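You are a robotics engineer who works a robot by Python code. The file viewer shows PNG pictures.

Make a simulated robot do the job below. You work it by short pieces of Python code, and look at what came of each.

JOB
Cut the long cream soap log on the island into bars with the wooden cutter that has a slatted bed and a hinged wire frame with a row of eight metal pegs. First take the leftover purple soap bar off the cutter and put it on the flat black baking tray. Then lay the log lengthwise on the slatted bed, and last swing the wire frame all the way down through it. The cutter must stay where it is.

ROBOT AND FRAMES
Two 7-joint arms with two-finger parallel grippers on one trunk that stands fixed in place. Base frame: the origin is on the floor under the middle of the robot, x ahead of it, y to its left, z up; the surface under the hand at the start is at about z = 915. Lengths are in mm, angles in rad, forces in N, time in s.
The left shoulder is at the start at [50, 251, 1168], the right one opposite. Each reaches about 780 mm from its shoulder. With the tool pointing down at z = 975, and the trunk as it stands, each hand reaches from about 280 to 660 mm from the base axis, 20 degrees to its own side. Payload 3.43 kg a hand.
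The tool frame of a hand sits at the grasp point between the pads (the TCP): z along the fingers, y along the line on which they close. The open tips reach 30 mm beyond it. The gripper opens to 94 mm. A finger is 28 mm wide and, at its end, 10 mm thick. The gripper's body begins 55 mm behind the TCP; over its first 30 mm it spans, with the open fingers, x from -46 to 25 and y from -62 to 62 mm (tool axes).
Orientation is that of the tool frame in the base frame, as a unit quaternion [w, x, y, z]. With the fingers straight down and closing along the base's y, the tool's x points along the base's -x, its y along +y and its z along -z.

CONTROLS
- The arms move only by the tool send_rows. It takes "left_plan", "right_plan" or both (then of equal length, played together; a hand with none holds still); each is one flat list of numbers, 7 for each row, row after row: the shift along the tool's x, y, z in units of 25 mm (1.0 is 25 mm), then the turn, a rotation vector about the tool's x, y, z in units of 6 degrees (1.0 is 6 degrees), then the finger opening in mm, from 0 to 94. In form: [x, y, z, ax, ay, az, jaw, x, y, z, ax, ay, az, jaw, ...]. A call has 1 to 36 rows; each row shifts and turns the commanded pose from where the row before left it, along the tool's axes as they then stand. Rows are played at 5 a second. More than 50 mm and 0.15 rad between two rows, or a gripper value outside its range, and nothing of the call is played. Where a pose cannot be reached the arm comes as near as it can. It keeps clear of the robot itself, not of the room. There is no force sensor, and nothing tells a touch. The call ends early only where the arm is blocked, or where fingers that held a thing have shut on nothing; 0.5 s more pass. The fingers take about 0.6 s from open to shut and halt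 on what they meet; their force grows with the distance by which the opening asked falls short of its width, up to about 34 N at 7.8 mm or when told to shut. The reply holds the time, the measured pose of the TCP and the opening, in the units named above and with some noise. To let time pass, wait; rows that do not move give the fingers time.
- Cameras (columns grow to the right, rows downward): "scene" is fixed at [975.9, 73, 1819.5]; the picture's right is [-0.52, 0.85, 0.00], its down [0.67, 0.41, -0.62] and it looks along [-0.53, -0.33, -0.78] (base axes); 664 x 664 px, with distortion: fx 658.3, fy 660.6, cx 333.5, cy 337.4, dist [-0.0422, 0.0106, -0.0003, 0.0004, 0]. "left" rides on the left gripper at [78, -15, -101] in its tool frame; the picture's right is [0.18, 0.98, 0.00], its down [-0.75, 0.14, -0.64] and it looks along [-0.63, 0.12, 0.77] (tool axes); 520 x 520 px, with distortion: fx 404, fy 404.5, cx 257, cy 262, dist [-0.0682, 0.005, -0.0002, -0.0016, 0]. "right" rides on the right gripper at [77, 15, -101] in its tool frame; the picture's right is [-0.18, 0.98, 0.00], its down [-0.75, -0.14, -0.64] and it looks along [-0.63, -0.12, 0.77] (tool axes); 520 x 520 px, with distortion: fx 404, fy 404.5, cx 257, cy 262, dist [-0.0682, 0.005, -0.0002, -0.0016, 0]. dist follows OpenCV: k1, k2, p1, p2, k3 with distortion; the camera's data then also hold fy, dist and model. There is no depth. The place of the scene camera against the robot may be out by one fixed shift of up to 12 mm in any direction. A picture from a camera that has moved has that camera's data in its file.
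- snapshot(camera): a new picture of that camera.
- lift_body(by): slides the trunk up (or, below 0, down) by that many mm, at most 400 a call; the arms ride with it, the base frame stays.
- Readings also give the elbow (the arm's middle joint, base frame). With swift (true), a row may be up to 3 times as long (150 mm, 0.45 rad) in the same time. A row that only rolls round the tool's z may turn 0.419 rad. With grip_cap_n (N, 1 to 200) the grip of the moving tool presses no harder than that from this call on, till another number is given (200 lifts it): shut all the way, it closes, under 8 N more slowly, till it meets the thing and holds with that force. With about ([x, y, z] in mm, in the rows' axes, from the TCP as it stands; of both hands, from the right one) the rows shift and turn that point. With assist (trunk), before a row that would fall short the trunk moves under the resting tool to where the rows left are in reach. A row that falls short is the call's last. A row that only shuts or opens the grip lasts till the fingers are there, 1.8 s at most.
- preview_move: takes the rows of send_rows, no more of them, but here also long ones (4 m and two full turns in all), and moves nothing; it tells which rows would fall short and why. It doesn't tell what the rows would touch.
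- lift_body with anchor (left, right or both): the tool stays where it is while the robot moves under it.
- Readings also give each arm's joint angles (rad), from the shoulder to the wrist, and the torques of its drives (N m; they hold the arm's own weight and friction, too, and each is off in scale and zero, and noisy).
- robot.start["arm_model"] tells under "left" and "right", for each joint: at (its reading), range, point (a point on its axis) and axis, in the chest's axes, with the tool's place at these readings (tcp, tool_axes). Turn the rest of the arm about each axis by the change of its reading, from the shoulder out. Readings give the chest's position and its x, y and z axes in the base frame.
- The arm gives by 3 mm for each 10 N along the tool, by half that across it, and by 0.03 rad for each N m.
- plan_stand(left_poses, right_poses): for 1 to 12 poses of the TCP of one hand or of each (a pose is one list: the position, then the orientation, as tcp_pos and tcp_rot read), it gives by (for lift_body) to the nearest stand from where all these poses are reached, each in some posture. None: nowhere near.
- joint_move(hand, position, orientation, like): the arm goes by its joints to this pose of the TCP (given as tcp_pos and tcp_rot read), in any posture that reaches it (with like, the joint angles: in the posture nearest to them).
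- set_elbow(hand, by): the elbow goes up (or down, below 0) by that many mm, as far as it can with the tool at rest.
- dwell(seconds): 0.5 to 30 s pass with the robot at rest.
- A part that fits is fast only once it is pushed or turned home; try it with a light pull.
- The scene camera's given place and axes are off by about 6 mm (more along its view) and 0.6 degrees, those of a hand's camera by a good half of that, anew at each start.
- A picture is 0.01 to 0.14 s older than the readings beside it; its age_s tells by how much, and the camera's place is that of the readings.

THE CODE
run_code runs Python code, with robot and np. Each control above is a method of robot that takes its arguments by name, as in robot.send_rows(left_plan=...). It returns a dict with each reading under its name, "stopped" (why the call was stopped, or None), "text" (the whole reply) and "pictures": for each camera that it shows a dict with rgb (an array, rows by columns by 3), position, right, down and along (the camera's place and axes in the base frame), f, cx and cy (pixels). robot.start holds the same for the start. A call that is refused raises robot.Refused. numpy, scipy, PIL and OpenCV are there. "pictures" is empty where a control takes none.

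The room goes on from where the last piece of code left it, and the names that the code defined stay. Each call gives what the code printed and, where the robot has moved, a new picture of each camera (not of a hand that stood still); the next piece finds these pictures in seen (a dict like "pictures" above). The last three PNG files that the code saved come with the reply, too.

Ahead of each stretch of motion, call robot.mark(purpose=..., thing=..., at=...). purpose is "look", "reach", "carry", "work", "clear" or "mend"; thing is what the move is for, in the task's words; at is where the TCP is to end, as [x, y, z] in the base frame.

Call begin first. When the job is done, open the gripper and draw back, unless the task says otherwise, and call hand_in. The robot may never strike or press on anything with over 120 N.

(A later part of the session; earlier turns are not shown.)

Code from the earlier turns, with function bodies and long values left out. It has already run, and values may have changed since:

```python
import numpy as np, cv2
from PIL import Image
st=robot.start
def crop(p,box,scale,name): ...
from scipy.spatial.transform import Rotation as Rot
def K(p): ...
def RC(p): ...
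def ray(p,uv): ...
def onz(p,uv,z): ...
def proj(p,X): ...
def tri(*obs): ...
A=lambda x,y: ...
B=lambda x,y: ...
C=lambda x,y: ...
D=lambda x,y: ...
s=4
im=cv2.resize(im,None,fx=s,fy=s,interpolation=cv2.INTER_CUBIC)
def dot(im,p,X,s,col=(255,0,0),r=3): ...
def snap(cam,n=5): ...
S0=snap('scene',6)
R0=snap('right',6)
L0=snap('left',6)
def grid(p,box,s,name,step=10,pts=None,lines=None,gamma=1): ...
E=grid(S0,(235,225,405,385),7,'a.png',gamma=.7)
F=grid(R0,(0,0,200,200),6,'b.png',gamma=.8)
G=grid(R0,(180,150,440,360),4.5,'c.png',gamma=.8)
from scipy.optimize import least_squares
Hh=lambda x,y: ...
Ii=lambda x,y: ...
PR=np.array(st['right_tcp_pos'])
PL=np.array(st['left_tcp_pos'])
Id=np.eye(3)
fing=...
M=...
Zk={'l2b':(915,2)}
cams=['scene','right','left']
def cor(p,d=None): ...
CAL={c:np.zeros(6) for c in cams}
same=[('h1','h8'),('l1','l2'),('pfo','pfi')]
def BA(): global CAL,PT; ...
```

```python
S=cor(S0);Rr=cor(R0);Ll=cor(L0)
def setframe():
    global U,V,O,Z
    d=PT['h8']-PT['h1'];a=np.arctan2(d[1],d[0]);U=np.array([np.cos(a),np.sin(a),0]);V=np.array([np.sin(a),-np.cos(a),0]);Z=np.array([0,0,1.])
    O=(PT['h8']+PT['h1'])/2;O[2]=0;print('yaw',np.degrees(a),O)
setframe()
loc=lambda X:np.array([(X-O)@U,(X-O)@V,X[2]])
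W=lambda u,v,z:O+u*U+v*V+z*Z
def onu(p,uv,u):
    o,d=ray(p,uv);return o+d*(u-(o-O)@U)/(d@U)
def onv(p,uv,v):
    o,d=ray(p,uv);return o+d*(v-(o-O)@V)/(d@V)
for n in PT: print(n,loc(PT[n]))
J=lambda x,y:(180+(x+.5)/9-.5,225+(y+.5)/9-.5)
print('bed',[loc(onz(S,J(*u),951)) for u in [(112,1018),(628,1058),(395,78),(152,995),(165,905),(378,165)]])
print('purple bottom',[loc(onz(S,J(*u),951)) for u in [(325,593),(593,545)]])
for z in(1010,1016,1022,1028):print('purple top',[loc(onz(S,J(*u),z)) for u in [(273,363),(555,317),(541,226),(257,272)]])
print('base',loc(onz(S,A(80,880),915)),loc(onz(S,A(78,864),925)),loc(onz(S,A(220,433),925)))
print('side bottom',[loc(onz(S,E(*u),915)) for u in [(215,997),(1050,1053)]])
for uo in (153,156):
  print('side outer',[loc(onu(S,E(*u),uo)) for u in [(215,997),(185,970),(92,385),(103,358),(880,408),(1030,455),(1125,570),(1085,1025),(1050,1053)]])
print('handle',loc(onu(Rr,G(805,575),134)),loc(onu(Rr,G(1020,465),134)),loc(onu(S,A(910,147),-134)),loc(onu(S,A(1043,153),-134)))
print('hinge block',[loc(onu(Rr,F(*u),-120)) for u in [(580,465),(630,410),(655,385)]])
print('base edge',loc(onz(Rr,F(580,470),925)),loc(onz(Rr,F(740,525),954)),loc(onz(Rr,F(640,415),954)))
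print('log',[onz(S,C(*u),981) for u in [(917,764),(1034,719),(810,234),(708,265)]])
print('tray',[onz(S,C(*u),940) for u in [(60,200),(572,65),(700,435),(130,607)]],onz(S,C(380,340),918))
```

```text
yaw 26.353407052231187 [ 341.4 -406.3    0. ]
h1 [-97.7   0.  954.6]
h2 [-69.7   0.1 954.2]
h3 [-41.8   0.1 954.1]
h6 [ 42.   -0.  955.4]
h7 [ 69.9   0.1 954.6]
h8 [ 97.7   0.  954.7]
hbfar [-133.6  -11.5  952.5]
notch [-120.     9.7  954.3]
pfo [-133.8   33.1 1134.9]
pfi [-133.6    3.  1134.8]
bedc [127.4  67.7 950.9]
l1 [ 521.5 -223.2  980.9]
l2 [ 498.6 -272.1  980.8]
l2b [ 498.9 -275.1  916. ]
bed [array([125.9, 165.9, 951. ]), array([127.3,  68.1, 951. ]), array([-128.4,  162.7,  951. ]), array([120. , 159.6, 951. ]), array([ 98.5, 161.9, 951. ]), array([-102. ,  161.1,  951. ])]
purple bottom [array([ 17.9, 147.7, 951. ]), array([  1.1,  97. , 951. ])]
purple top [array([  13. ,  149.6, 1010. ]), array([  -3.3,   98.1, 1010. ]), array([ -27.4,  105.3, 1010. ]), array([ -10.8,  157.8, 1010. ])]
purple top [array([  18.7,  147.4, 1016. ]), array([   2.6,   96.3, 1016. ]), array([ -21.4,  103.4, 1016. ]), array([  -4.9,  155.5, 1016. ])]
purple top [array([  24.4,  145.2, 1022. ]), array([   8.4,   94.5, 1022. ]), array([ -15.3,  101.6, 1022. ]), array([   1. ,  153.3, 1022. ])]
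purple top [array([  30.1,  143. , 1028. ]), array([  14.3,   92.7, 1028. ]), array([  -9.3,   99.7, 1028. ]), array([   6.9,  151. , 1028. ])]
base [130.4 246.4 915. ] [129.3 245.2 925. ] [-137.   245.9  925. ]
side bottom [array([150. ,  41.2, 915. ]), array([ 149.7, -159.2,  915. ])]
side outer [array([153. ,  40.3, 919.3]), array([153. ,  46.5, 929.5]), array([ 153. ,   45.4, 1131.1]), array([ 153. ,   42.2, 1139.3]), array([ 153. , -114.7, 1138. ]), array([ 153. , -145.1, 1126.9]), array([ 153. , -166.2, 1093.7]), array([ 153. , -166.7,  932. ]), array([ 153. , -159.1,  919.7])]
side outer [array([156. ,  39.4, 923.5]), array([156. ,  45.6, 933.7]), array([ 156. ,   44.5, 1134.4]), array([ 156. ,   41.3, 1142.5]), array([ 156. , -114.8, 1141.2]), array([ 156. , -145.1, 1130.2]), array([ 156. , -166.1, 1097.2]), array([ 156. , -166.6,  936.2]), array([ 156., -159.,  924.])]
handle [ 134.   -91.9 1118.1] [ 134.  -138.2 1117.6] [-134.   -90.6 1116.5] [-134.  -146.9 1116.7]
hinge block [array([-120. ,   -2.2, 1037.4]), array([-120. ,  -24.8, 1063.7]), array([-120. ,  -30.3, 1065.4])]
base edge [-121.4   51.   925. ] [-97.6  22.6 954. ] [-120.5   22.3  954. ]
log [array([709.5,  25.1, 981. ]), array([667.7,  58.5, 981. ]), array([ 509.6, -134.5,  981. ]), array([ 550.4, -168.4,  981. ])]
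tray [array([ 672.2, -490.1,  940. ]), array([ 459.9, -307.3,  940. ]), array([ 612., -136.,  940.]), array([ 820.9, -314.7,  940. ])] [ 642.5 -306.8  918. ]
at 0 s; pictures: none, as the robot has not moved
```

```python
from scipy.spatial.transform import Slerp
from scipy.interpolate import PchipInterpolator
def q2R(q): return Rot.from_quat([q[1],q[2],q[3],q[0]]).as_matrix()
def R2q(R): q=Rot.from_matrix(R).as_quat();return [q[3],q[0],q[1],q[2]]
def ori(head,pitch=0,roll=0):
    # head: heading of tool x; pitch>0: fingers lean toward tool +x ; roll about tool x
    h=np.radians(head);x=np.array([np.cos(h),np.sin(h),0]);z=np.array([0,0,-1.]);R=np.c_[x,np.cross(z,x),z]
    return R@Rot.from_euler('x',roll,degrees=True).as_matrix()@Rot.from_euler('y',pitch,degrees=True).as_matrix()
def rows_from(P,R,poses):
    out=[]
    for P2,R2,j in poses:
        out+=list(R.T@(P2-P)/25)+list(np.degrees(Rot.from_matrix(R.T@R2).as_rotvec())/6)+[float(j)];P,R=P2,R2
    return [float(a) for a in out]
def path(keys,step=32,astep=7,ease=(True,True)):
    # keys: x,y,z,head,pitch,roll,jaw
    k=np.array(keys,float)
    cost=lambda d:np.maximum(np.linalg.norm(d[:,:3],axis=1)/step,np.linalg.norm(d[:,3:6],axis=1)/astep)
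    t=np.r_[0,np.cumsum(cost(np.diff(k,axis=0))+1e-6)];f=PchipInterpolator(t,k)
    tt=np.linspace(0,t[-1],600);s=np.r_[0,np.cumsum(cost(np.diff(f(tt),axis=0))+1e-9)]
    n=1
    while True:
        w=np.ones(n)
        for i,e in enumerate((.35,.7)):
            if i<n:
                if ease[0]: w[i]=min(w[i],e)
                if ease[1]: w[n-1-i]=min(w[n-1-i],e*.85)
        if w.sum()>=s[-1]: break
        n+=1
    ks=f(np.interp(np.cumsum(w)/w.sum()*s[-1],s,tt))
    return [(a[:3],ori(*a[3:6]),a[6]) for a in ks]
AM=st['arm_model']['right']
def fk(q,chest=np.array([0.5,-.2,1168.6])):
    R=np.eye(3);t=np.zeros(3);pts=[]
    for i in range(7):
        p=np.array(AM['point'][i]);pts.append(R@p+t+chest)
        Ri=Rot.from_rotvec(np.array(AM['axis'][i])*(q[i]-AM['at'][i])).as_matrix()
        t=t+R@(p-Ri@p);R=R@Ri
    return R@np.array(AM['tcp'])+t+chest,R@np.array(AM['tool_axes']).T,pts
print('box',[onz(S,u,915) for u in [(172,229),(246,168),(55,170)]])
for z in (1150,1200,1230): print(z,[onz(S,u,z) for u in [(140,68),(222,15)]])
PB=W(-1.5,125.7,0);print(PB)
CP=np.array(st['right_tcp_pos']);CR=q2R(st['right_tcp_rot'])
keys=[[*CP,180,0,0,94],[330,-440,1265,105,0,0,86],[PB[0]-3,PB[1]+4,1200,52,0,0,80],[PB[0],PB[1],1120,43.9,0,0,80]]
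ps=path(keys);print(len(ps))
r=robot.preview_move(right_plan=rows_from(CP,CR,ps+[(np.r_[PB[:2],1005],ori(43.9),80)]));print(r)
for pit in(0,10,20):print(robot.plan_stand(right_poses=[[609,-55,960]+R2q(ori(50.6,pit))])['text'])
```

```text
box [array([ 313.5, -734.7,  915. ]), array([  79.7, -722.2,  915. ]), array([  299.4, -1086.5,   915. ])]
1150 [array([ 168.6, -877.5, 1150. ]), array([ -80.4, -870.8, 1150. ])]
1200 [array([ 229.5, -806.2, 1200. ]), array([  -0.8, -800. , 1200. ])]
1230 [array([ 266. , -763.4, 1230. ]), array([  47. , -757.5, 1230. ])]
[ 395.9 -519.6    0. ]
23
{'stopped': None, 'text': 'every row is in reach', 'every row is in reach': '', 'pictures': {}}
by: None
by: None
by: 0.0
at 0 s; pictures: scene
```

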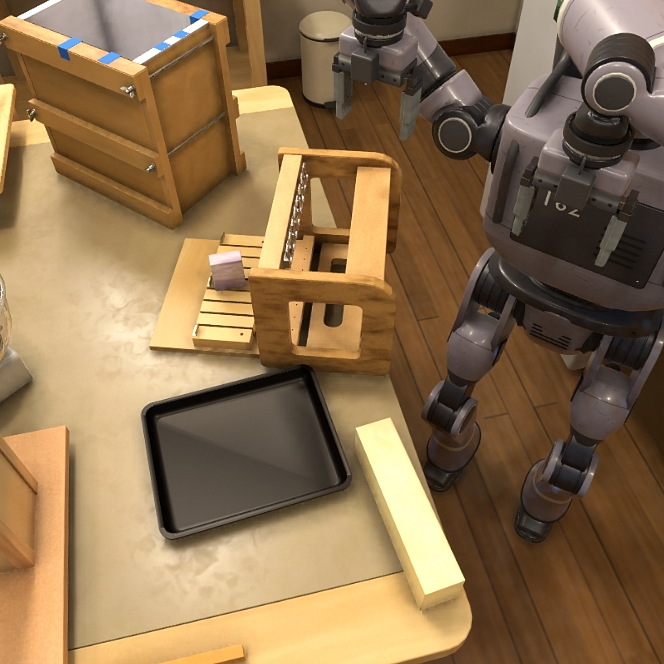

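```python
LOG=[]
def show(r):
    global last
    last=r;LOG.append(r)
    print('stopped',r['stopped'],'t',r['clock'])
    for k in('right_tcp_pos','right_opening','right_elbow','right_joint angles','right_joint torques','chest position'): print(k,r[k])
    print('cmd',CP,'err',np.array(r['right_tcp_pos'])-CP,'rot err deg',np.round(np.degrees(Rot.from_matrix(q2R(r['right_tcp_rot'])@CR.T).as_rotvec()),2).tolist())
def go(ps,**kw):
    global CP,CR
    r=robot.send_rows(right_plan=rows_from(CP,CR,ps),**kw)
    CP,CR=ps[-1][0].copy(),ps[-1][1].copy()
    show(r)
    if r['stopped']: print(r['text'])
    return r
ps=path(keys,astep=8)
robot.mark(purpose='reach',thing='leftover purple soap bar',at=[float(PB[0]),float(PB[1]),1008])
r=go(ps)
R1=snap('right',4);R1['cam']='right';S1=snap('scene',4);S1['cam']='scene'
def boxl(u,v,z,T=None):
    c=lambda a,b,d:W(a,*(T(b,d) if T else (b,d)))
    return [(c(u[0],b,d),c(u[1],b,d)) for b in v for d in z]+[(c(a,v[0],d),c(a,v[1],d)) for a in u for d in z]+[(c(a,b,z[0]),c(a,b,z[1])) for a in u for b in v]
top=[W(a,b,1015) for a,b in[(18,147.7),(1.6,96.6),(-22.4,103.7),(-5.9,155.8)]]
K1=grid(cor(R1),(0,0,520,380),2.4,'a.png',pts=top,lines=boxl((-128,127),(68,165),(951,951)))
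```

```text
stopped None t 4.6
right_tcp_pos [397.7, -519.2, 1119.5]
right_opening 80.1
right_elbow [113.2, -476.8, 1353.3]
right_joint angles [-0.232, 2.29, -0.042, 1.48, -0.831, 1.372, -0.862]
right_joint torques [7.7, 8.98, 4.41, -3.52, 0.07, -0.16, 0.02]
chest position [0.6, -0.2, 1168.3]
cmd [ 395.9 -519.6 1120. ] err [ 1.8  0.4 -0.5] rot err deg [-0.15, 0.06, -0.11]
at 5 s; pictures: scene, right, a.png
```

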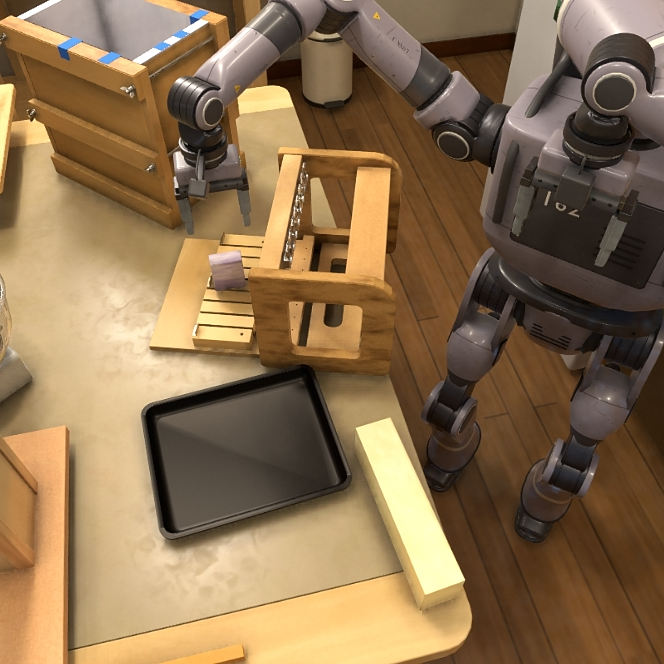

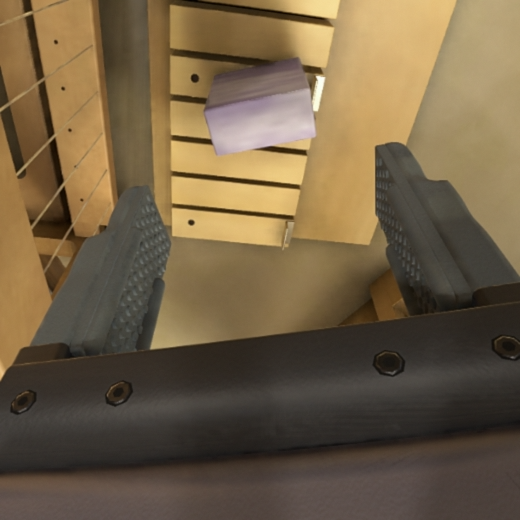

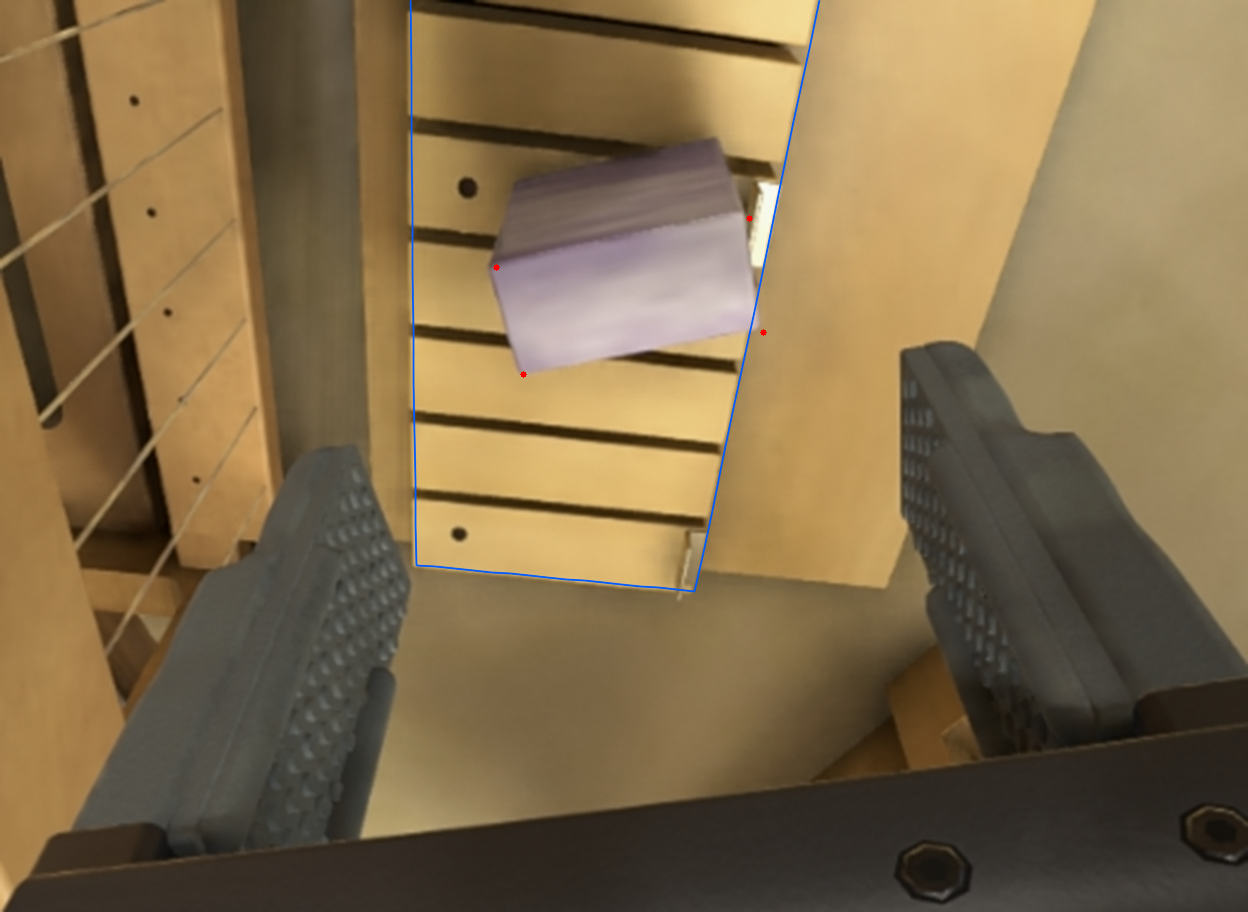

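```python
M['h1'].append((R1,K1(196,480)));M['h2'].append((R1,K1(182,401)));M['h3'].append((R1,K1(168,312)))
M['h4']=[(R0,F(1162,818)),(R1,K1(151,213))];M['h5']=[(R0,G(135,22)),(R1,K1(134,100))]
M['p1']=[(S0,J(273,363)),(R1,K1(744,210))];M['p2']=[(S0,J(555,317)),(R1,K1(490,265))];M['p3']=[(S0,J(541,226)),(R1,K1(521,374))];M['p4']=[(S0,J(257,272)),(R1,K1(759,328))]
M['pb1']=[(S0,J(325,593)),(R1,K1(717,138))];M['pb2']=[(S0,J(593,545)),(R1,K1(514,183))]
M['scr']=[(S0,E(196,119)),(R1,K1(459,534))];M['basec']=[(S0,A(220,433)),(R1,K1(887,587))]
BA();setframe()
for n in PT: print(n,loc(PT[n]))
print(np.mean([PT[k] for k in('p1','p2','p3','p4')],0))
d=PT['p1']+PT['p4']-PT['p2']-PT['p3'];print(np.degrees(np.arctan2(d[1],d[0]))+90,np.linalg.norm(d)/2)
K2=grid(cor(R1),(260,60,360,260),6,'a.png')
K3=grid(cor(S1),(150,50,300,250),6,'b.png')
```

```text
{'scene': [-7.38, 4.5, 5.84, -0.31, -0.37, 0.36], 'right': [-1.89, 0.08, 0.3, 0.01, 0.02, 0.08], 'left': [0.74, -1.06, 0.03, 0.23, 0.21, 0.06]} 0.6089259476856473 9.10323207853575
h1 [ 252.8 -448.8  954.5] [0.1, 0.1, 0.1]
h2 [ 277.9 -436.4  954.6] [0.2, 0.0, 0.1]
h3 [ 302.8 -424.1  954.1] [0.1, 0.0, 0.0]
h6 [ 378. -387.  955.] [0.2, 0.1]
h7 [ 403.1 -374.7  954.2] [0.1, 0.1]
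h8 [ 427.9 -362.2  954.5] [0.2, 0.2]
hbfar [ 215.6 -454.4  952.7] [0.0, 0.0]
notch [ 237.2 -467.3  954.4] [0.5, 0.2]
pfo [ 235.4 -495.  1134.4] [0.1, 0.0]
pfi [ 222.1 -468.  1134.4] [0.3, 0.1]
bedc [ 484.6 -409.7  950.3] [0.2, 0.2]
l1 [709.5  25.3 980.8] [0.2, 0.3]
l2 [667.2  59.  980.6] [0.3, 0.4]
l2b [666.  62. 916.] [0.8, 1.7]
h4 [ 327.9 -411.7  954.7] [0.1, 0.1]
h5 [ 353.1 -399.4  954.3] [0.1, 0.0]
p1 [ 425.  -527.3 1018.4] [0.1, 0.0]
p2 [ 386.6 -490.2 1016.6] [0.1, 0.0]
p3 [ 368.2 -508.  1015.6] [0.4, 0.1]
p4 [ 406.8 -545.6 1017.5] [0.0, 0.0]
pb1 [ 424.  -528.2  953.2] [0.2, 0.1]
pb2 [ 385.9 -490.4  952.9] [0.1, 0.0]
scr [ 277.7 -530.   951.3] [0.2, 0.1]
basec [ 329.1 -682.8  928.1] [0.2, 0.1]
yaw 26.29908827329189 [ 340.4 -405.5    0. ]
h1 [-97.7   0.  954.5]
h2 [-69.7  -0.  954.6]
h3 [-41.9   0.1 954.1]
h6 [ 41.9   0.1 955. ]
h7 [ 69.9   0.1 954.2]
h8 [ 97.7   0.  954.5]
hbfar [-133.6  -11.5  952.7]
notch [-119.9    9.7  954.4]
pfo [-133.8   33.7 1134.4]
pfi [-133.7    3.6 1134.4]
bedc [127.4  67.7 950.3]
l1 [ 521.8 -222.7  980.8]
l2 [ 498.8 -271.6  980.6]
l2b [ 499.1 -274.9  916. ]
h4 [-13.9   0.1 954.7]
h5 [ 14.1   0.2 954.3]
p1 [  21.9  146.7 1018.4]
p2 [   3.9   96.4 1016.6]
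p3 [ -20.5  104.2 1015.6]
p4 [  -2.5  155.  1017.5]
pb1 [ 20.6 147.  953.2]
pb2 [  3.2  96.3 952.9]
scr [-111.3   83.9  951.3]
basec [-133.   243.6  928.1]
[ 396.7 -517.8 1017. ]
45.83614275089182 53.72045642351098
at 5 s; pictures: a.png, b.png
```

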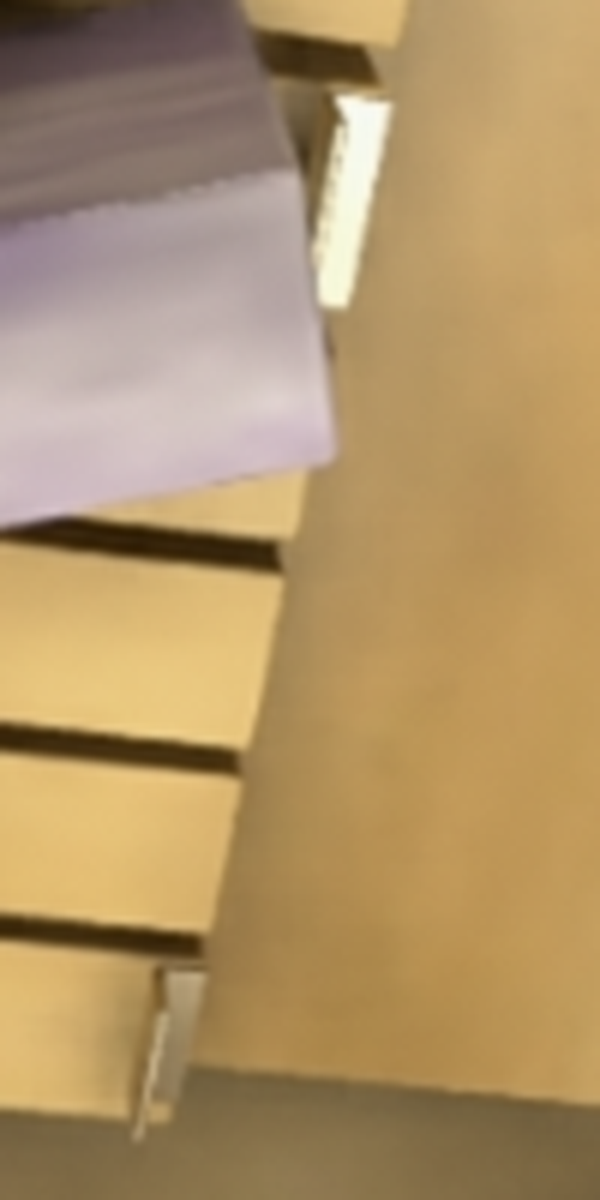

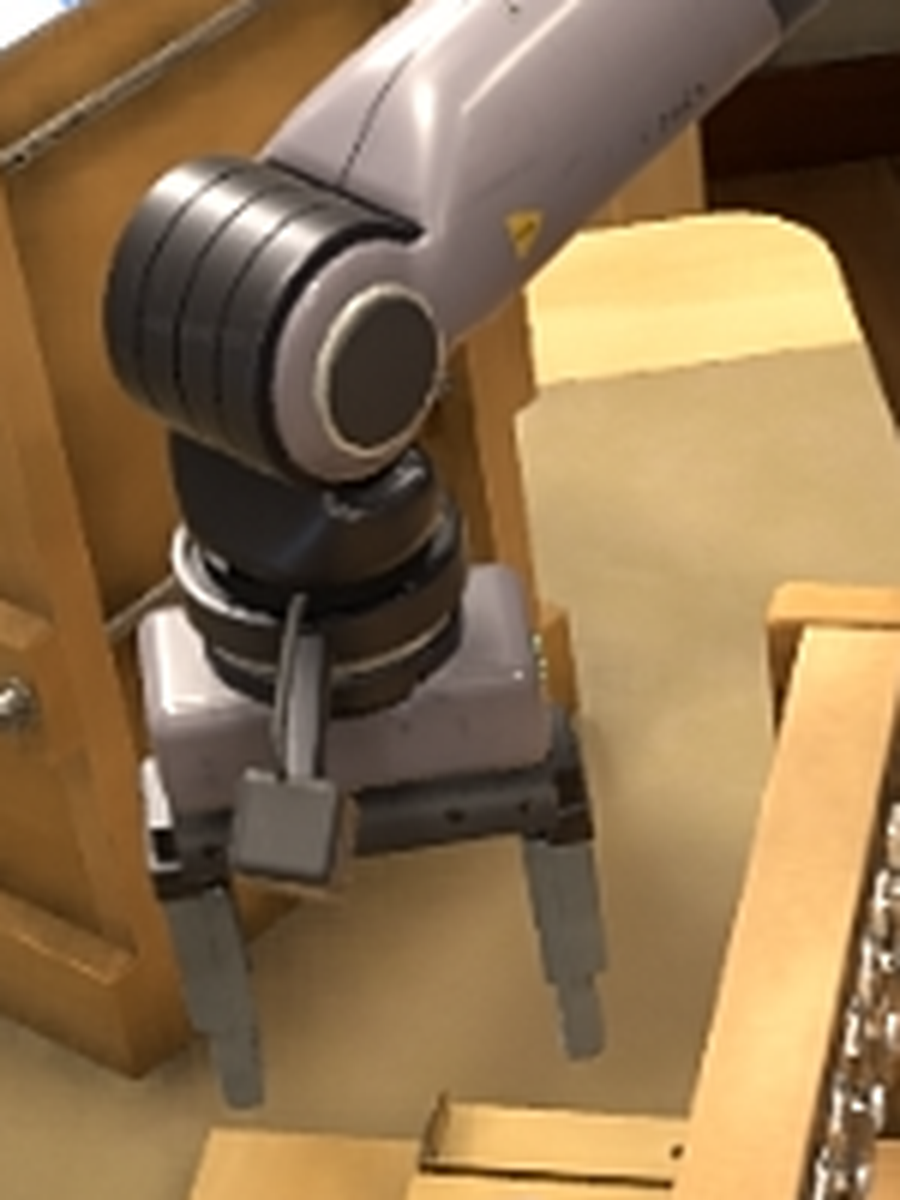

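```python
robot.mark(purpose='reach',thing='leftover purple soap bar',at=[396.2,-518,1010])
ps=path([[*CP,43.9,0,0,80],[396,-518,1010,45.5,0,0,80]])
ps.append((ps[-1][0],ps[-1][1],0))
r=go(ps,grip_cap_n=18)
```

```text
stopped None t 7.7
right_tcp_pos [396.7, -518.5, 1009.2]
right_opening 59.3
right_elbow [134.2, -495.5, 1317.5]
right_joint angles [-0.393, 2.18, -0.07, 1.592, -0.949, 1.11, -0.819]
right_joint torques [8.29, 9.25, 4.5, -2.89, 0.07, -0.17, 0.01]
chest position [0.5, -0.2, 1168.3]
cmd [ 396. -518. 1010.] err [ 0.7 -0.5 -0.8] rot err deg [0.0, 0.0, -0.07]
at 8 s; pictures: scene, right
```

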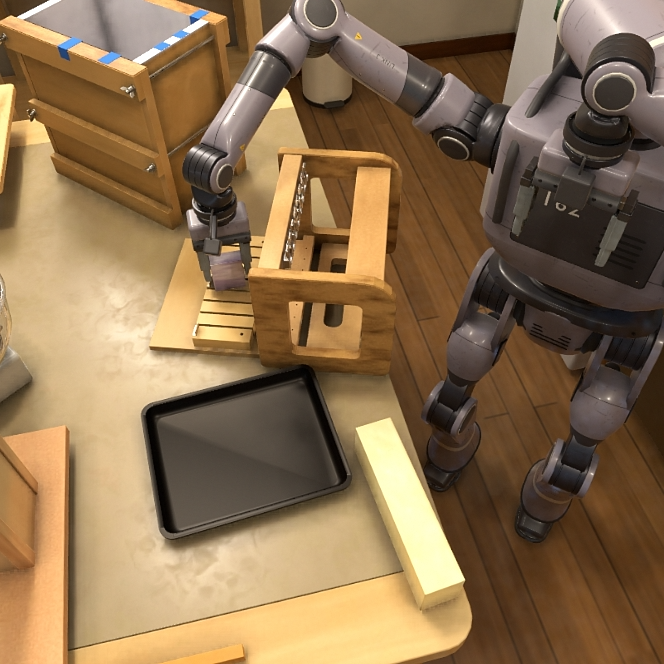

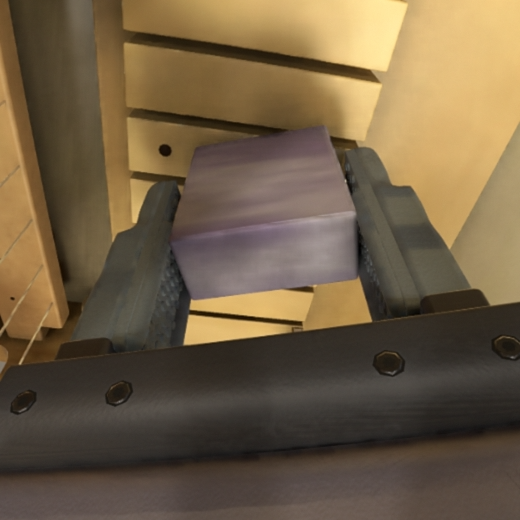

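```python
s=robot.snapshot(camera='right');print({k:v for k,v in s.items() if k!='pictures'})
R2=snap('right',3);R2['cam']='right'
K4=grid(cor(R2),(60,90,480,380),3,'a.png')
# elbow model
def elbow_for(P,R,sw,cz=1168.5):
    Sh=np.array([50.5,-251.3,cz]);Wr=P-190*R[:,2];d=Wr-Sh;L=np.linalg.norm(d);e=d/L;a,b=298.3,288.7
    x=(a*a-b*b+L*L)/(2*L);h=np.sqrt(max(a*a-x*x,0));up=Z-e*e[2];up/=np.linalg.norm(up);out=np.cross(e,up)
    return Sh+e*x+h*(up*np.cos(np.radians(sw))+out*np.sin(np.radians(sw))),Wr,L
def swivel(r):
    Sh=np.array(r['chest position'])+[50,-251.1,0];Wr=np.array(r['right_tcp_pos'])-190*q2R(r['right_tcp_rot'])[:,2];e=Wr-Sh;e/=np.linalg.norm(e)
    up=Z-e*e[2];up/=np.linalg.norm(up);out=np.cross(e,up);d=np.array(r['right_elbow'])-Sh;return np.degrees(np.arctan2(d@out,d@up))
print([swivel(x) for x in [st]+LOG])
def dframe(X):
    l=loc(X);return np.linalg.norm(np.maximum(0,np.maximum(np.array([-151,-167,915])-l,l-np.array([151,47,1138]))))
for P in ([585,-303,978],[570,-303,978]):
  for sw in (0,30,45,60):
    El,Wr,L=elbow_for(np.array(P,float),ori(45),sw);print(P,sw,El,round(L),round(min(dframe(x) for x in np.linspace(El,Wr,30))))
S=cor(S0)
print('tray floor',[onz(S,C(*u),917) for u in [(112,243),(548,122),(652,425),(178,568)]])
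for z in(930,940,950):print('tray rim',z,[onz(S,C(*u),z) for u in [(60,200),(572,65),(700,435),(130,607)]])
```

```text
{'stopped': None, 'text': 'taken', 'taken': ''}
[np.float64(75.76568061529514), np.float64(49.80484246362741), np.float64(46.77240467279055)]
[585, -303, 978] 0 [ 323.1 -277.7 1286.8] 537 80
[585, -303, 978] 30 [ 317.4 -336.6 1270.9] 537 70
[585, -303, 978] 45 [ 315.  -361.1 1252.1] 537 63
[585, -303, 978] 60 [ 313.1 -379.8 1227.5] 537 53
[570, -303, 978] 0 [ 315.7 -277.7 1302.4] 522 78
[570, -303, 978] 30 [ 309.1 -344.4 1284.4] 522 69
[570, -303, 978] 45 [ 306.3 -372.1 1263.1] 522 62
[570, -303, 978] 60 [ 304.2 -393.3 1235.3] 522 53
tray floor [array([ 669.3, -461.6,  917. ]), array([ 484.8, -306.7,  917. ]), array([ 609.6, -163.7,  917. ]), array([ 789.5, -316.8,  917. ])]
tray rim 930 [array([ 668.1, -495.1,  930. ]), array([ 453.2, -310.8,  930. ]), array([ 607.4, -137.8,  930. ]), array([ 818.5, -318.2,  930. ])]
tray rim 940 [array([ 671.6, -488.7,  940. ]), array([ 459.2, -306.5,  940. ]), array([ 611.6, -135.5,  940. ]), array([ 820.3, -313.8,  940. ])]
tray rim 950 [array([ 675.1, -482.4,  950. ]), array([ 465.2, -302.2,  950. ]), array([ 615.8, -133.1,  950. ]), array([ 822.1, -309.5,  950. ])]
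at 8 s; pictures: a.png
```

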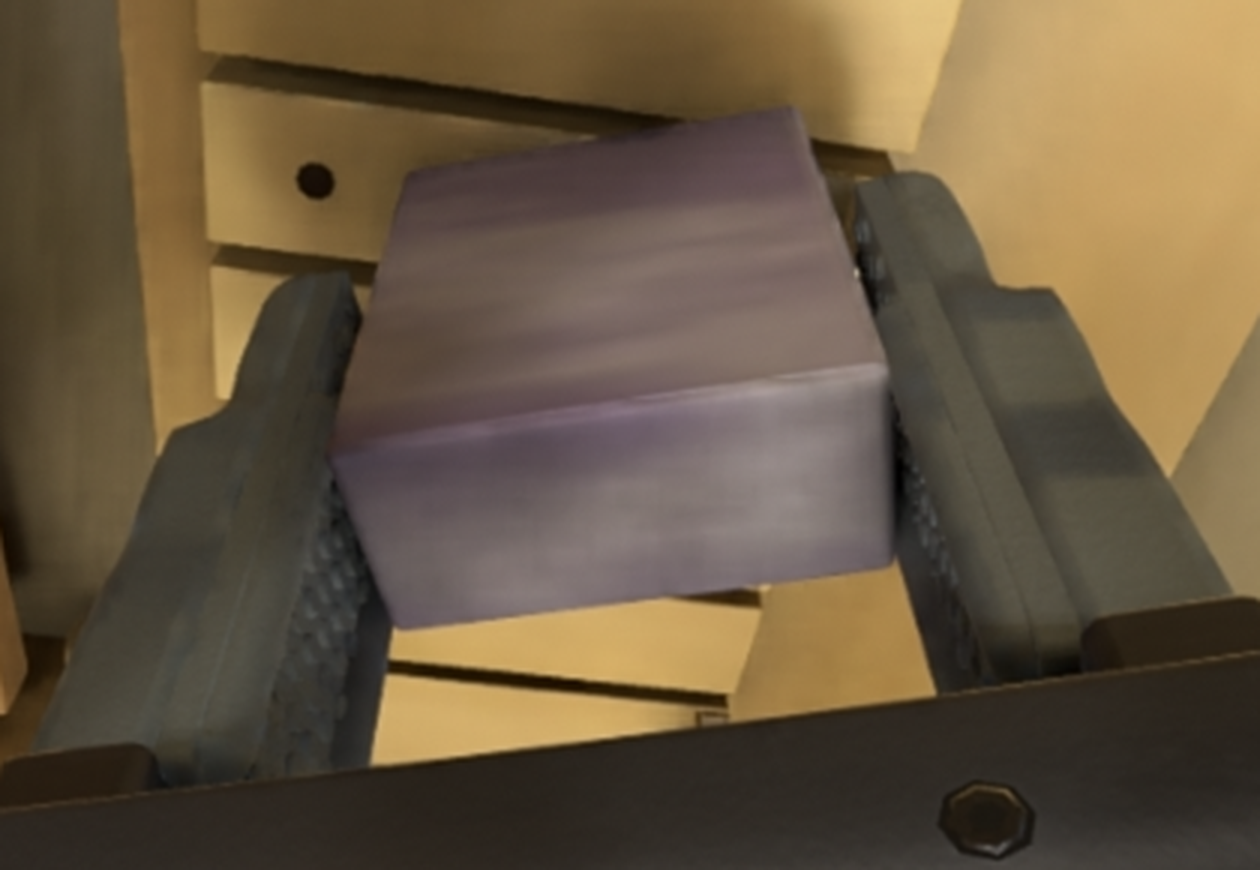

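```python
r=robot.dwell(seconds=0.5);show(r)
c=cor(R2)
a,b=onz(c,K4(348,272),981),onz(c,K4(858,186),981);print(a,b,np.linalg.norm(a-b))
a,b=onz(c,K4(331,455),1017),onz(c,K4(888,363),1017);print(a,b,np.linalg.norm(a-b))
a,b=onz(c,K4(408,174),952),onz(c,K4(797,106),952);print(a,b,np.linalg.norm(a-b))
c=cor(R1);a,b=onz(c,K1(358,446),1091),onz(c,K1(902,351),1091);print(a,b,np.linalg.norm(a-b))
```

```text
stopped None t 8.2
right_tcp_pos [396.7, -518.6, 1009.2]
right_opening 59.3
right_elbow [134.2, -495.5, 1317.5]
right_joint angles [-0.393, 2.18, -0.07, 1.592, -0.949, 1.11, -0.819]
right_joint torques [7.87, 9.04, 4.58, -3.18, 0.12, -0.07, -0.01]
chest position [0.5, -0.2, 1168.3]
cmd [ 396. -518. 1010.] err [ 0.7 -0.6 -0.8] rot err deg [0.15, -0.06, -0.07]
[ 385.  -486.9  981. ] [ 427.9 -529.3  981. ] 60.27134430304549
[ 387.2 -490.3 1017. ] [ 425.4 -527.  1017. ] 52.92242224970362
[ 386.6 -490.2  952. ] [ 424.7 -528.   952. ] 53.60912944414806
[ 379.  -480.3 1091. ] [ 435.  -538.2 1091. ] 80.54075219798905
at 8 s; pictures: scene
```

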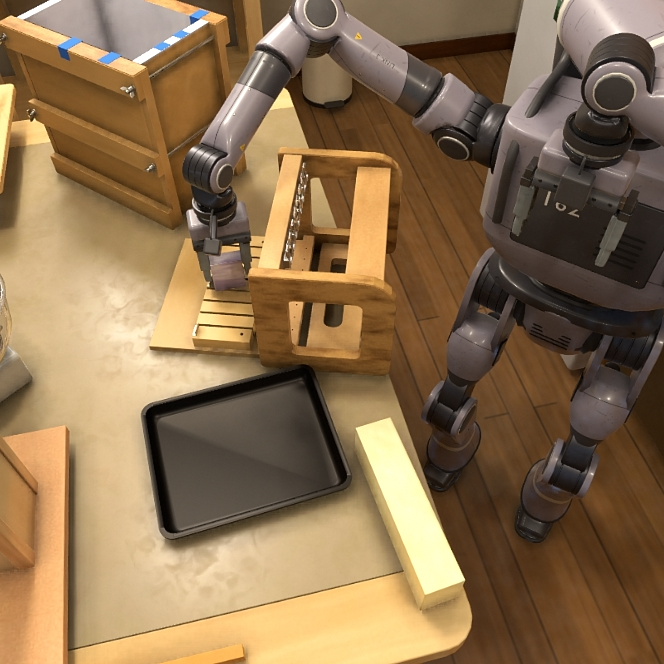

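```python
robot.mark(purpose='carry',thing='leftover purple soap bar',at=[588,-303,976])
ps=path([[*CP,45.5,0,0,0],[*W(3,126,1035),45,0,0,0],[*W(20,130,1062),44,0,0,0]])
r=go(ps)
R3=snap('right',4);R3['cam']='right'
```

```text
stopped None t 9.5
right_tcp_pos [416.3, -512.7, 1061.4]
right_opening 59.3
right_elbow [141.2, -482.6, 1331.0]
right_joint angles [-0.394, 2.25, 0.014, 1.489, -0.869, 1.241, -0.827]
right_joint torques [8.68, 8.71, 4.91, -3.61, 0.09, -0.17, 0.01]
chest position [0.5, -0.3, 1168.3]
cmd [ 415.9 -513.2 1062. ] err [ 0.4  0.5 -0.6] rot err deg [0.21, 0.09, 0.05]
at 9 s; pictures: scene, right
```

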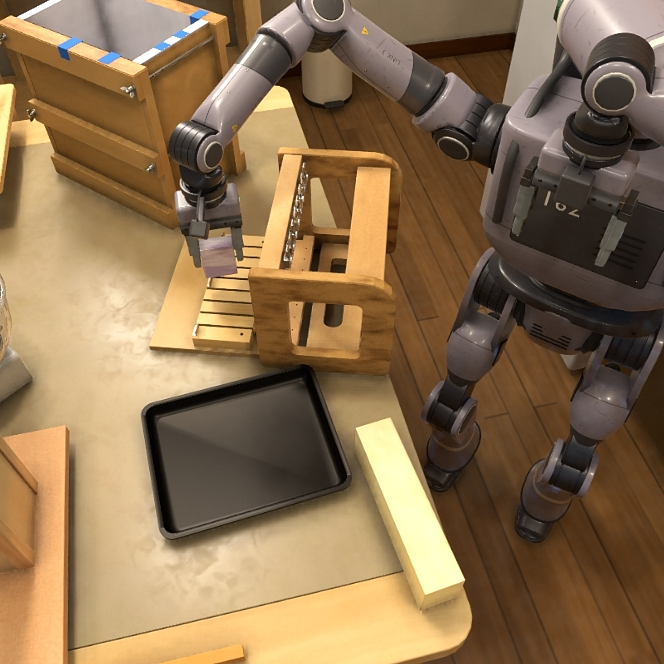

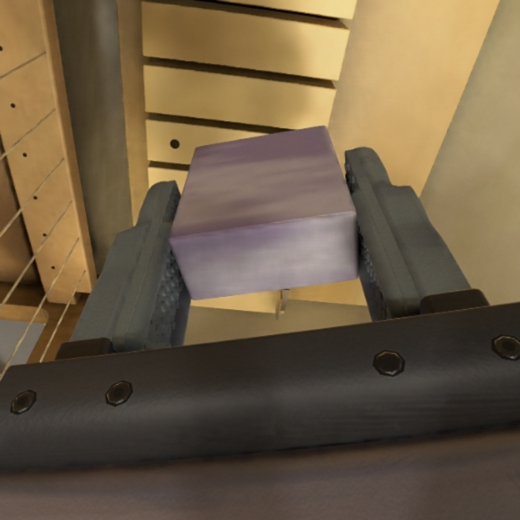

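```python
body=np.array([[x,y,z] for x in(-27,0,27) for y in(-56,-28,0,28,56) for z in(-55,-85,-115)]+[[-46,y,z] for y in(-16,16) for z in(-55,-90)]+[[x,y,-101] for x in(62,92) for y in(0,30)]+[[x,y,z] for x in(-14,14) for y in(-45,45) for z in(-30,0,30)])
def clear(ps,sw=47,extra=None):
    for P,R,j in ps:
        El,Wr,L=elbow_for(P,R,sw)
        print(P,loc(P)[:2],'L',round(L),'hand',round(min(dframe(P+R@b) for b in body)),'arm',round(min(dframe(x) for x in np.linspace(El,Wr,30))),'' if extra is None else round(min(dframe(P+R@b) for b in extra)))
keys=[[*CP,44,0,0,0],[*W(130,134,1075),38,0,0,0],[*W(205,112,1072),38,0,0,0],[*W(250,65,1052),41,0,0,0],[588,-303,1005,45,0,0,0]]
ps=path(keys,step=36);clear(ps)
pv=robot.preview_move(right_plan=rows_from(CP,CR,ps));print(pv['text'])
if pv['text']=='every row is in reach' and min(dframe(P+R@b) for P,R,j in ps for b in body)>20:
    r=go(ps);print(swivel(r))
    R4=snap('right',4);R4['cam']='right';S4=snap('scene',3);S4['cam']='scene'
    K5=grid(cor(R4),(0,0,520,380),2.4,'a.png',gamma=.7)
```

```text
[ 426.9 -510.2 1064.2] [ 31.2 132.2] L 465 hand 24 arm 142 
[ 448.5 -502.9 1068.2] [ 53.8 135.2] L 479 hand 27 arm 146 
[ 478.5 -489.7 1072.6] [ 86.5 136.6] L 499 hand 29 arm 149 
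[ 507.3 -473.6 1074.8] [119.5 135. ] L 517 hand 28 arm 147 
[ 534.9 -455.3 1074.7] [152.3 130.8] L 534 hand 29 arm 142 
[ 559.9 -433.8 1073.5] [184.3 122.6] L 549 hand 26 arm 136 
[ 578.  -406.5 1070.8] [212.7 106.2] L 558 hand 26 arm 129 
[ 589.4 -376.6 1062.2] [236.   84.5] L 560 hand 46 arm 120 
[ 593.3 -346.9 1048.6] [252.7  59.5] L 556 hand 54 arm 111 
[ 592.1 -321.6 1027.6] [262.9  36.3] L 548 hand 63 arm 98 
[ 589.8 -308.8 1012.7] [266.5  23.8] L 543 hand 67 arm 88 
[ 588. -303. 1005.] [267.4  17.8] L 541 hand 68 arm 82 
right hand would fall short: row 8, 9, 11 (row 8: joint 1, 2 at its end (1 is at the shoulder); short by 23.0 mm and 0.017 rad; another posture of the arm reaches the last pose; with assist the robot looks for a place from which the rows are in reach)
at 9 s; pictures: scene
```

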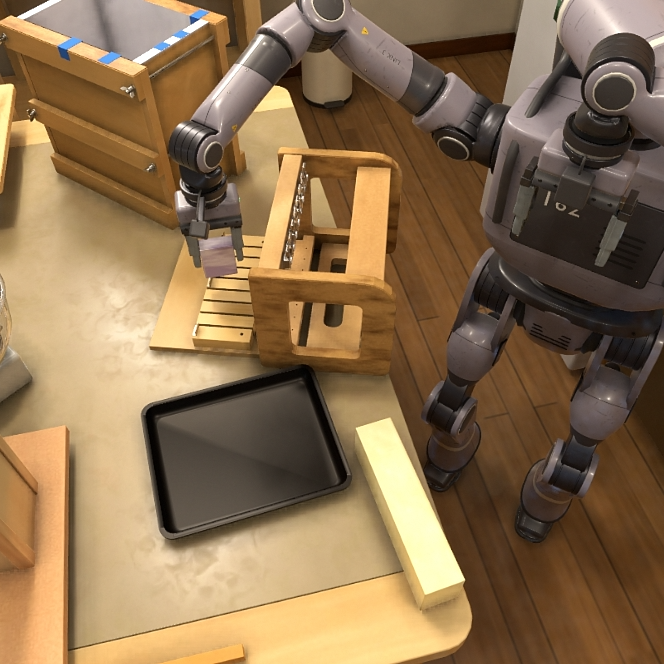

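```python
LIM=np.array(AM['range'])
def ik_sw(P,R,sw,branch,cz=1168.5):
    El,Wr,L=elbow_for(P,R,sw,cz);ch=np.array([.5,-.2,cz]);d=(El-ch-[50,-251.1,0]);d/=np.linalg.norm(d)
    j2=np.arcsin(-d[1]);j1=np.arctan2(d[0],-d[2])
    if branch: j2=np.pi-j2;j1=j1-np.pi
    best=None
    for j3 in(-2,0,2):
        f=lambda q:np.r_[fk(np.r_[q,0,0,0],ch)[2][5]-Wr,.1*(fk(np.r_[q,0,0,0],ch)[2][3]-El)]
        s=least_squares(f,[j1,j2,j3,1.2],bounds=([-9,-9,-9,0],[9,9,9,3]))
        c=s.cost+100*abs(s.x[1]-j2)
        if best is None or c<best[0]: best=(c,s.x)
    q4=best[1];best=None
    for j5 in(-1,2):
      for j7 in(-1,2):
        f=lambda q:Rot.from_matrix(fk(np.r_[q4,q],ch)[1].T@R).as_rotvec()
        s=least_squares(f,[j5,1.2,j7],bounds=([-9,0,-9],[9,3.1,9]))
        if best is None or s.cost<best[0]: best=(s.cost,s.x)
    q=np.r_[q4,best[1]];q=(q+np.pi)%(2*np.pi)-np.pi
    return q,float(np.min(np.minimum(q-LIM[:,0],LIM[:,1]-q))),El,Wr,L
def rep(n,P,R,sws=(20,35,50,65,80),brs=(0,1),cz=1168.5):
    for b in brs:
        for sw in sws:
            q,m,El,Wr,L=ik_sw(np.array(P,float),R,sw,b,cz)
            print(n,'br',b,'sw',sw,np.round(q,2).tolist(),'margin %.2f'%m,'L',round(L),El,'arm',round(min(dframe(x) for x in np.linspace(El,Wr,30))))
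rep('tray',[588,-303,976],ori(45),brs=(0,))
rep('log',[609,-55,962],ori(50.6,20),brs=(0,))
rep('bed',W(0,129,998),ori(26.3,20))
rep('now',CP,CR)
rep('h0',W(0,-120,1110),ori(26.3))
rep('h1',W(0,205,1080),ori(26.3))
```

```text
tray br 0 sw 20 [2.01, 0.24, -2.87, 0.94, -0.39, 1.12, -0.7] margin -0.30 L 540 [ 321.2 -316.9 1275.4] arm 73
tray br 0 sw 35 [1.97, 0.35, -2.62, 0.94, -0.67, 1.18, -0.59] margin -0.05 L 540 [ 318.6 -343.4 1261.5] arm 67
tray br 0 sw 50 [1.89, 0.44, -2.36, 0.94, -0.93, 1.27, -0.5] margin 0.21 L 540 [ 316.3 -365.4 1241.2] arm 58
tray br 0 sw 65 [1.78, 0.51, -2.07, 0.94, -1.18, 1.37, -0.44] margin 0.49 L 540 [ 314.7 -381.5 1215.9] arm 48
tray br 0 sw 80 [1.66, 0.55, -1.77, 0.94, -1.42, 1.49, -0.41] margin 0.52 L 540 [ 313.7 -390.5 1187.2] arm 37
log br 0 sw 20 [1.96, -0.1, -2.72, 0.96, -0.2, 0.75, -0.55] margin -0.16 L 538 [ 330.5 -213.8 1264.2] arm 82
log br 0 sw 35 [1.9, 0.0, -2.49, 0.96, -0.54, 0.8, -0.39] margin 0.07 L 538 [ 337.2 -240.1 1250.1] arm 73
log br 0 sw 50 [1.82, 0.09, -2.25, 0.96, -0.86, 0.88, -0.26] margin 0.31 L 538 [ 342.3 -262.1 1229.4] arm 60
log br 0 sw 65 [1.72, 0.15, -2.01, 0.96, -1.14, 0.98, -0.18] margin 0.55 L 538 [ 345.5 -278.3 1203.7] arm 44
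log br 0 sw 80 [1.6, 0.19, -1.76, 0.96, -1.39, 1.1, -0.14] margin 0.59 L 538 [ 346.5 -287.6 1174.6] arm 25
bed br 0 sw 20 [2.77, 0.71, 2.62, 1.71, -0.03, 0.61, -1.25] margin -0.05 L 416 [ 146.  -452.1 1367.4] arm 87
bed br 0 sw 35 [2.9, 0.88, 2.7, 1.71, -0.46, 0.66, -0.93] margin -0.13 L 416 [ 111.8 -485.8 1342.4] arm 86
bed br 0 sw 50 [3.04, 1.06, 2.76, 1.71, -0.81, 0.78, -0.68] margin -0.20 L 416 [  83.7 -514.  1305.9] arm 83
bed br 0 sw 65 [-3.08, 1.24, 2.79, 1.71, -1.08, 0.95, -0.53] margin -1.93 L 416 [  63.4 -534.9 1260.2] arm 76
bed br 0 sw 80 [-2.74, 1.42, 2.63, 1.71, -1.3, 1.13, -0.44] margin -1.59 L 416 [  52.4 -546.9 1208.6] arm 61
bed br 1 sw 20 [-0.37, 2.44, -0.53, 1.71, -0.03, 0.61, -1.25] margin 0.13 L 416 [ 146.  -452.1 1367.4] arm 87
bed br 1 sw 35 [-0.24, 2.26, -0.44, 1.71, -0.46, 0.66, -0.93] margin 0.30 L 416 [ 111.8 -485.8 1342.4] arm 86
bed br 1 sw 50 [-0.11, 2.09, -0.38, 1.71, -0.81, 0.78, -0.68] margin 0.48 L 416 [  83.7 -514.  1305.9] arm 83
bed br 1 sw 65 [0.06, 1.9, -0.36, 1.71, -1.08, 0.95, -0.53] margin 0.66 L 416 [  63.4 -534.9 1260.2] arm 76
bed br 1 sw 80 [0.4, 1.73, -0.51, 1.71, -1.3, 1.13, -0.44] margin 0.81 L 416 [  52.4 -546.9 1208.6] arm 61
now br 0 sw 20 [2.69, 0.58, 2.84, 1.49, -0.4, 1.04, -1.11] margin -0.27 L 457 [ 175.8 -418.5 1381.4] arm 141
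now br 0 sw 35 [2.74, 0.75, 3.0, 1.49, -0.67, 1.13, -0.94] margin -0.44 L 457 [ 154.3 -455.5 1359.6] arm 141
now br 0 sw 50 [2.75, 0.92, -3.09, 1.49, -0.91, 1.26, -0.8] margin -0.53 L 457 [ 138.5 -487.8 1327.7] arm 139
now br 0 sw 65 [2.69, 1.09, -2.85, 1.49, -1.12, 1.42, -0.71] margin -0.28 L 457 [ 129.4 -513.  1287.8] arm 132
now br 0 sw 80 [2.48, 1.25, -2.46, 1.49, -1.32, 1.59, -0.64] margin 0.11 L 457 [ 127.8 -529.7 1242.8] arm 108
now br 1 sw 20 [-0.45, 2.56, -0.3, 1.49, -0.4, 1.04, -1.11] margin 0.00 L 457 [ 175.8 -418.5 1381.4] arm 141
now br 1 sw 35 [-0.41, 2.39, -0.14, 1.49, -0.67, 1.13, -0.94] margin 0.17 L 457 [ 154.3 -455.5 1359.6] arm 141
now br 1 sw 50 [-0.4, 2.22, 0.05, 1.49, -0.91, 1.26, -0.8] margin 0.35 L 457 [ 138.5 -487.8 1327.7] arm 139
now br 1 sw 65 [-0.45, 2.05, 0.29, 1.49, -1.12, 1.42, -0.71] margin 0.52 L 457 [ 129.4 -513.  1287.8] arm 132
now br 1 sw 80 [-0.66, 1.89, 0.68, 1.49, -1.32, 1.59, -0.64] margin 0.42 L 457 [ 127.8 -529.7 1242.8] arm 108
h0 br 0 sw 20 [-3.06, 0.3, 3.09, 2.3, -0.38, 0.95, -0.25] margin -1.90 L 275 [  46.2 -340.8 1453. ] arm 162
h0 br 0 sw 35 [-3.06, 0.54, -3.07, 2.3, -0.61, 1.06, -0.0] margin -1.91 L 275 [  49.2 -402.6 1425.6] arm 162
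h0 br 0 sw 50 [-3.1, 0.77, -2.93, 2.3, -0.8, 1.22, 0.2] margin -1.95 L 275 [  61.1 -455.8 1385.4] arm 162
h0 br 0 sw 65 [3.07, 1.0, -2.73, 2.3, -0.94, 1.41, 0.36] margin -0.16 L 275 [  80.8 -496.7 1335.3] arm 162
h0 br 0 sw 80 [2.78, 1.19, -2.36, 2.3, -1.05, 1.61, 0.5] margin 0.19 L 275 [ 107.2 -522.6 1278.7] arm 149
h0 br 1 sw 20 [0.09, 2.84, -0.05, 2.3, -0.38, 0.95, -0.25] margin -0.27 L 275 [  46.2 -340.8 1453. ] arm 162
h0 br 1 sw 35 [0.08, 2.6, 0.07, 2.3, -0.61, 1.06, -0.0] margin -0.04 L 275 [  49.2 -402.6 1425.6] arm 162
h0 br 1 sw 50 [0.04, 2.37, 0.21, 2.3, -0.8, 1.22, 0.2] margin 0.20 L 275 [  61.1 -455.8 1385.4] arm 162
h0 br 1 sw 65 [-0.07, 2.15, 0.41, 2.3, -0.94, 1.41, 0.36] margin 0.21 L 275 [  80.8 -496.7 1335.3] arm 162
h0 br 1 sw 80 [-0.36, 1.95, 0.79, 2.3, -1.05, 1.61, 0.5] margin 0.21 L 275 [ 107.2 -522.6 1278.7] arm 149
h1 br 0 sw 20 [2.54, 0.68, 2.85, 1.11, -0.36, 1.24, -0.99] margin -0.29 L 519 [ 194.9 -442.2 1346.6] arm 174
h1 br 0 sw 35 [2.58, 0.81, 3.05, 1.11, -0.62, 1.3, -0.86] margin -0.49 L 519 [ 176.2 -468.  1330.4] arm 169
h1 br 0 sw 50 [2.57, 0.95, -3.0, 1.11, -0.87, 1.4, -0.76] margin -0.44 L 519 [ 162.3 -490.9 1306.7] arm 158
h1 br 0 sw 65 [2.5, 1.08, -2.72, 1.11, -1.1, 1.51, -0.68] margin -0.15 L 519 [ 153.9 -509.2 1277.1] arm 138
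h1 br 0 sw 80 [2.32, 1.19, -2.32, 1.11, -1.32, 1.65, -0.63] margin 0.24 L 519 [ 151.8 -521.6 1243.6] arm 114
h1 br 1 sw 20 [-0.6, 2.46, -0.29, 1.11, -0.36, 1.24, -0.99] margin 0.10 L 519 [ 194.9 -442.2 1346.6] arm 174
h1 br 1 sw 35 [-0.56, 2.33, -0.09, 1.11, -0.62, 1.3, -0.86] margin 0.23 L 519 [ 176.2 -468.  1330.4] arm 169
h1 br 1 sw 50 [-0.57, 2.2, 0.14, 1.11, -0.87, 1.4, -0.76] margin 0.37 L 519 [ 162.3 -490.9 1306.7] arm 158
h1 br 1 sw 65 [-0.64, 2.07, 0.42, 1.11, -1.1, 1.51, -0.68] margin 0.49 L 519 [ 153.9 -509.2 1277.1] arm 138
h1 br 1 sw 80 [-0.82, 1.96, 0.82, 1.11, -1.32, 1.65, -0.63] margin 0.33 L 519 [ 151.8 -521.6 1243.6] arm 114
at 9 s; pictures: none, as the robot has not moved
```

```python
def dbox(X):
    return np.linalg.norm(np.maximum(0,np.maximum(np.array([70,-1090,915])-X,X-np.array([325,-720,1285]))))
def simj(q0,q1,cz=1168.5,n=13):
    ch=np.array([.5,-.2,cz]);P0=fk(q0,ch)[0];P1=fk(q1,ch)[0]
    for t in np.linspace(0,1,n):
        P,R,pts=fk(q0+(q1-q0)*t,ch);e=P1-P0;s=np.clip((P-P0)@e/(e@e+1e-9),0,1)
        hp=[P+R@b for b in body]+[P+R@[0,y,60] for y in(-30,30)];ap=np.linspace(pts[3],pts[5],20)
        print('%.2f'%t,P,'dev',round(np.linalg.norm(P-P0-s*e)),'tilt',round(np.degrees(np.arccos(-R[2,2]))),'hand f/b',round(min(map(dframe,hp))),round(min(map(dbox,hp))),'arm f/b',round(min(map(dframe,ap))),round(min(map(dbox,ap))),pts[3])
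qn=np.array(last['right_joint angles'])
for P in([560,-360,1160],[570,-330,1130],[540,-450,1130]):
    q1,m,*_,L=ik_sw(np.array(P,float),ori(45),58,0);print(P,q1.round(2).tolist(),m,L);simj(qn,q1)
```

```text
[560, -360, 1160] [2.19, 0.52, -2.3, 0.83, -0.94, 1.67, -0.64] 0.2689705252002548 551.6776141914769
0.00 [ 415.8 -513.5 1062.3] dev 0 tilt 0 hand f/b 22 177 arm f/b 140 215 [ 140.8 -482.7 1333.7]
0.08 [ 378.9 -568.9 1060. ] dev 67 tilt 6 hand f/b 61 97 arm f/b 145 141 [  96.4 -509.1 1311.3]
0.17 [ 348.1 -598.7 1035. ] dev 112 tilt 13 hand f/b 80 39 arm f/b 131 84 [  65.3 -529.2 1275.8]
0.25 [ 333.1 -603.4  996.5] dev 139 tilt 21 hand f/b 75 21 arm f/b 119 55 [  51.4 -542.5 1233.1]
0.33 [ 337.3 -586.   956.2] dev 151 tilt 28 hand f/b 59 28 arm f/b 107 49 [  56.  -548.8 1190.1]
0.42 [ 358.4 -552.2  924.3] dev 154 tilt 35 hand f/b 37 54 arm f/b 89 63 [  77.6 -548.  1153.6]
0.50 [ 390.5 -508.8  907.3] dev 157 tilt 39 hand f/b 15 105 arm f/b 60 104 [ 112.7 -540.4 1129.5]
0.58 [ 427.5 -463.   907.8] dev 163 tilt 41 hand f/b 0 170 arm f/b 28 152 [ 155.6 -526.6 1121.8]
0.67 [ 464.2 -421.4  925.5] dev 169 tilt 39 hand f/b 0 236 arm f/b 0 197 [ 199.9 -506.9 1132.2]
0.75 [ 498.  -388.9  959.2] dev 157 tilt 34 hand f/b 0 293 arm f/b 14 235 [ 239.  -482.3 1160. ]
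0.83 [ 527.1 -368.1 1008.8] dev 126 tilt 25 hand f/b 0 336 arm f/b 57 267 [ 267.2 -453.4 1202.4]
0.92 [ 549.3 -359.3 1075.3] dev 74 tilt 14 hand f/b 12 366 arm f/b 117 299 [ 280.1 -421.1 1254.6]
code16:9: RuntimeWarning: invalid value encountered in arccos
  print('%.2f'%t,P,'dev',round(np.linalg.norm(P-P0-s*e)),'tilt',round(np.degrees(np.arccos(-R[2,2]))),'hand f/b',round(min(map(dframe,hp))),round(min(map(dbox,hp))),'arm f/b',round(min(map(dframe,ap))),round(min(map(dbox,ap))),pts[3])
Traceback (most recent call last):
  File "code16", line 12, in <module>
    q1,m,*_,L=ik_sw(np.array(P,float),ori(45),58,0);print(P,q1.round(2).tolist(),m,L);simj(qn,q1)
                                                                                      ~~~~^^^^^^^
  File "code16", line 9, in simj
    print('%.2f'%t,P,'dev',round(np.linalg.norm(P-P0-s*e)),'tilt',round(np.degrees(np.arccos(-R[2,2]))),'hand f/b',round(min(map(dframe,hp))),round(min(map(dbox,hp))),'arm f/b',round(min(map(dframe,ap))),round(min(map(dbox,ap))),pts[3])
                                                                  ~~~~~^^^^^^^^^^^^^^^^^^^^^^^^^^^^^^^^
ValueError: cannot convert float NaN to integer
at 9 s; pictures: none, as the robot has not moved
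```

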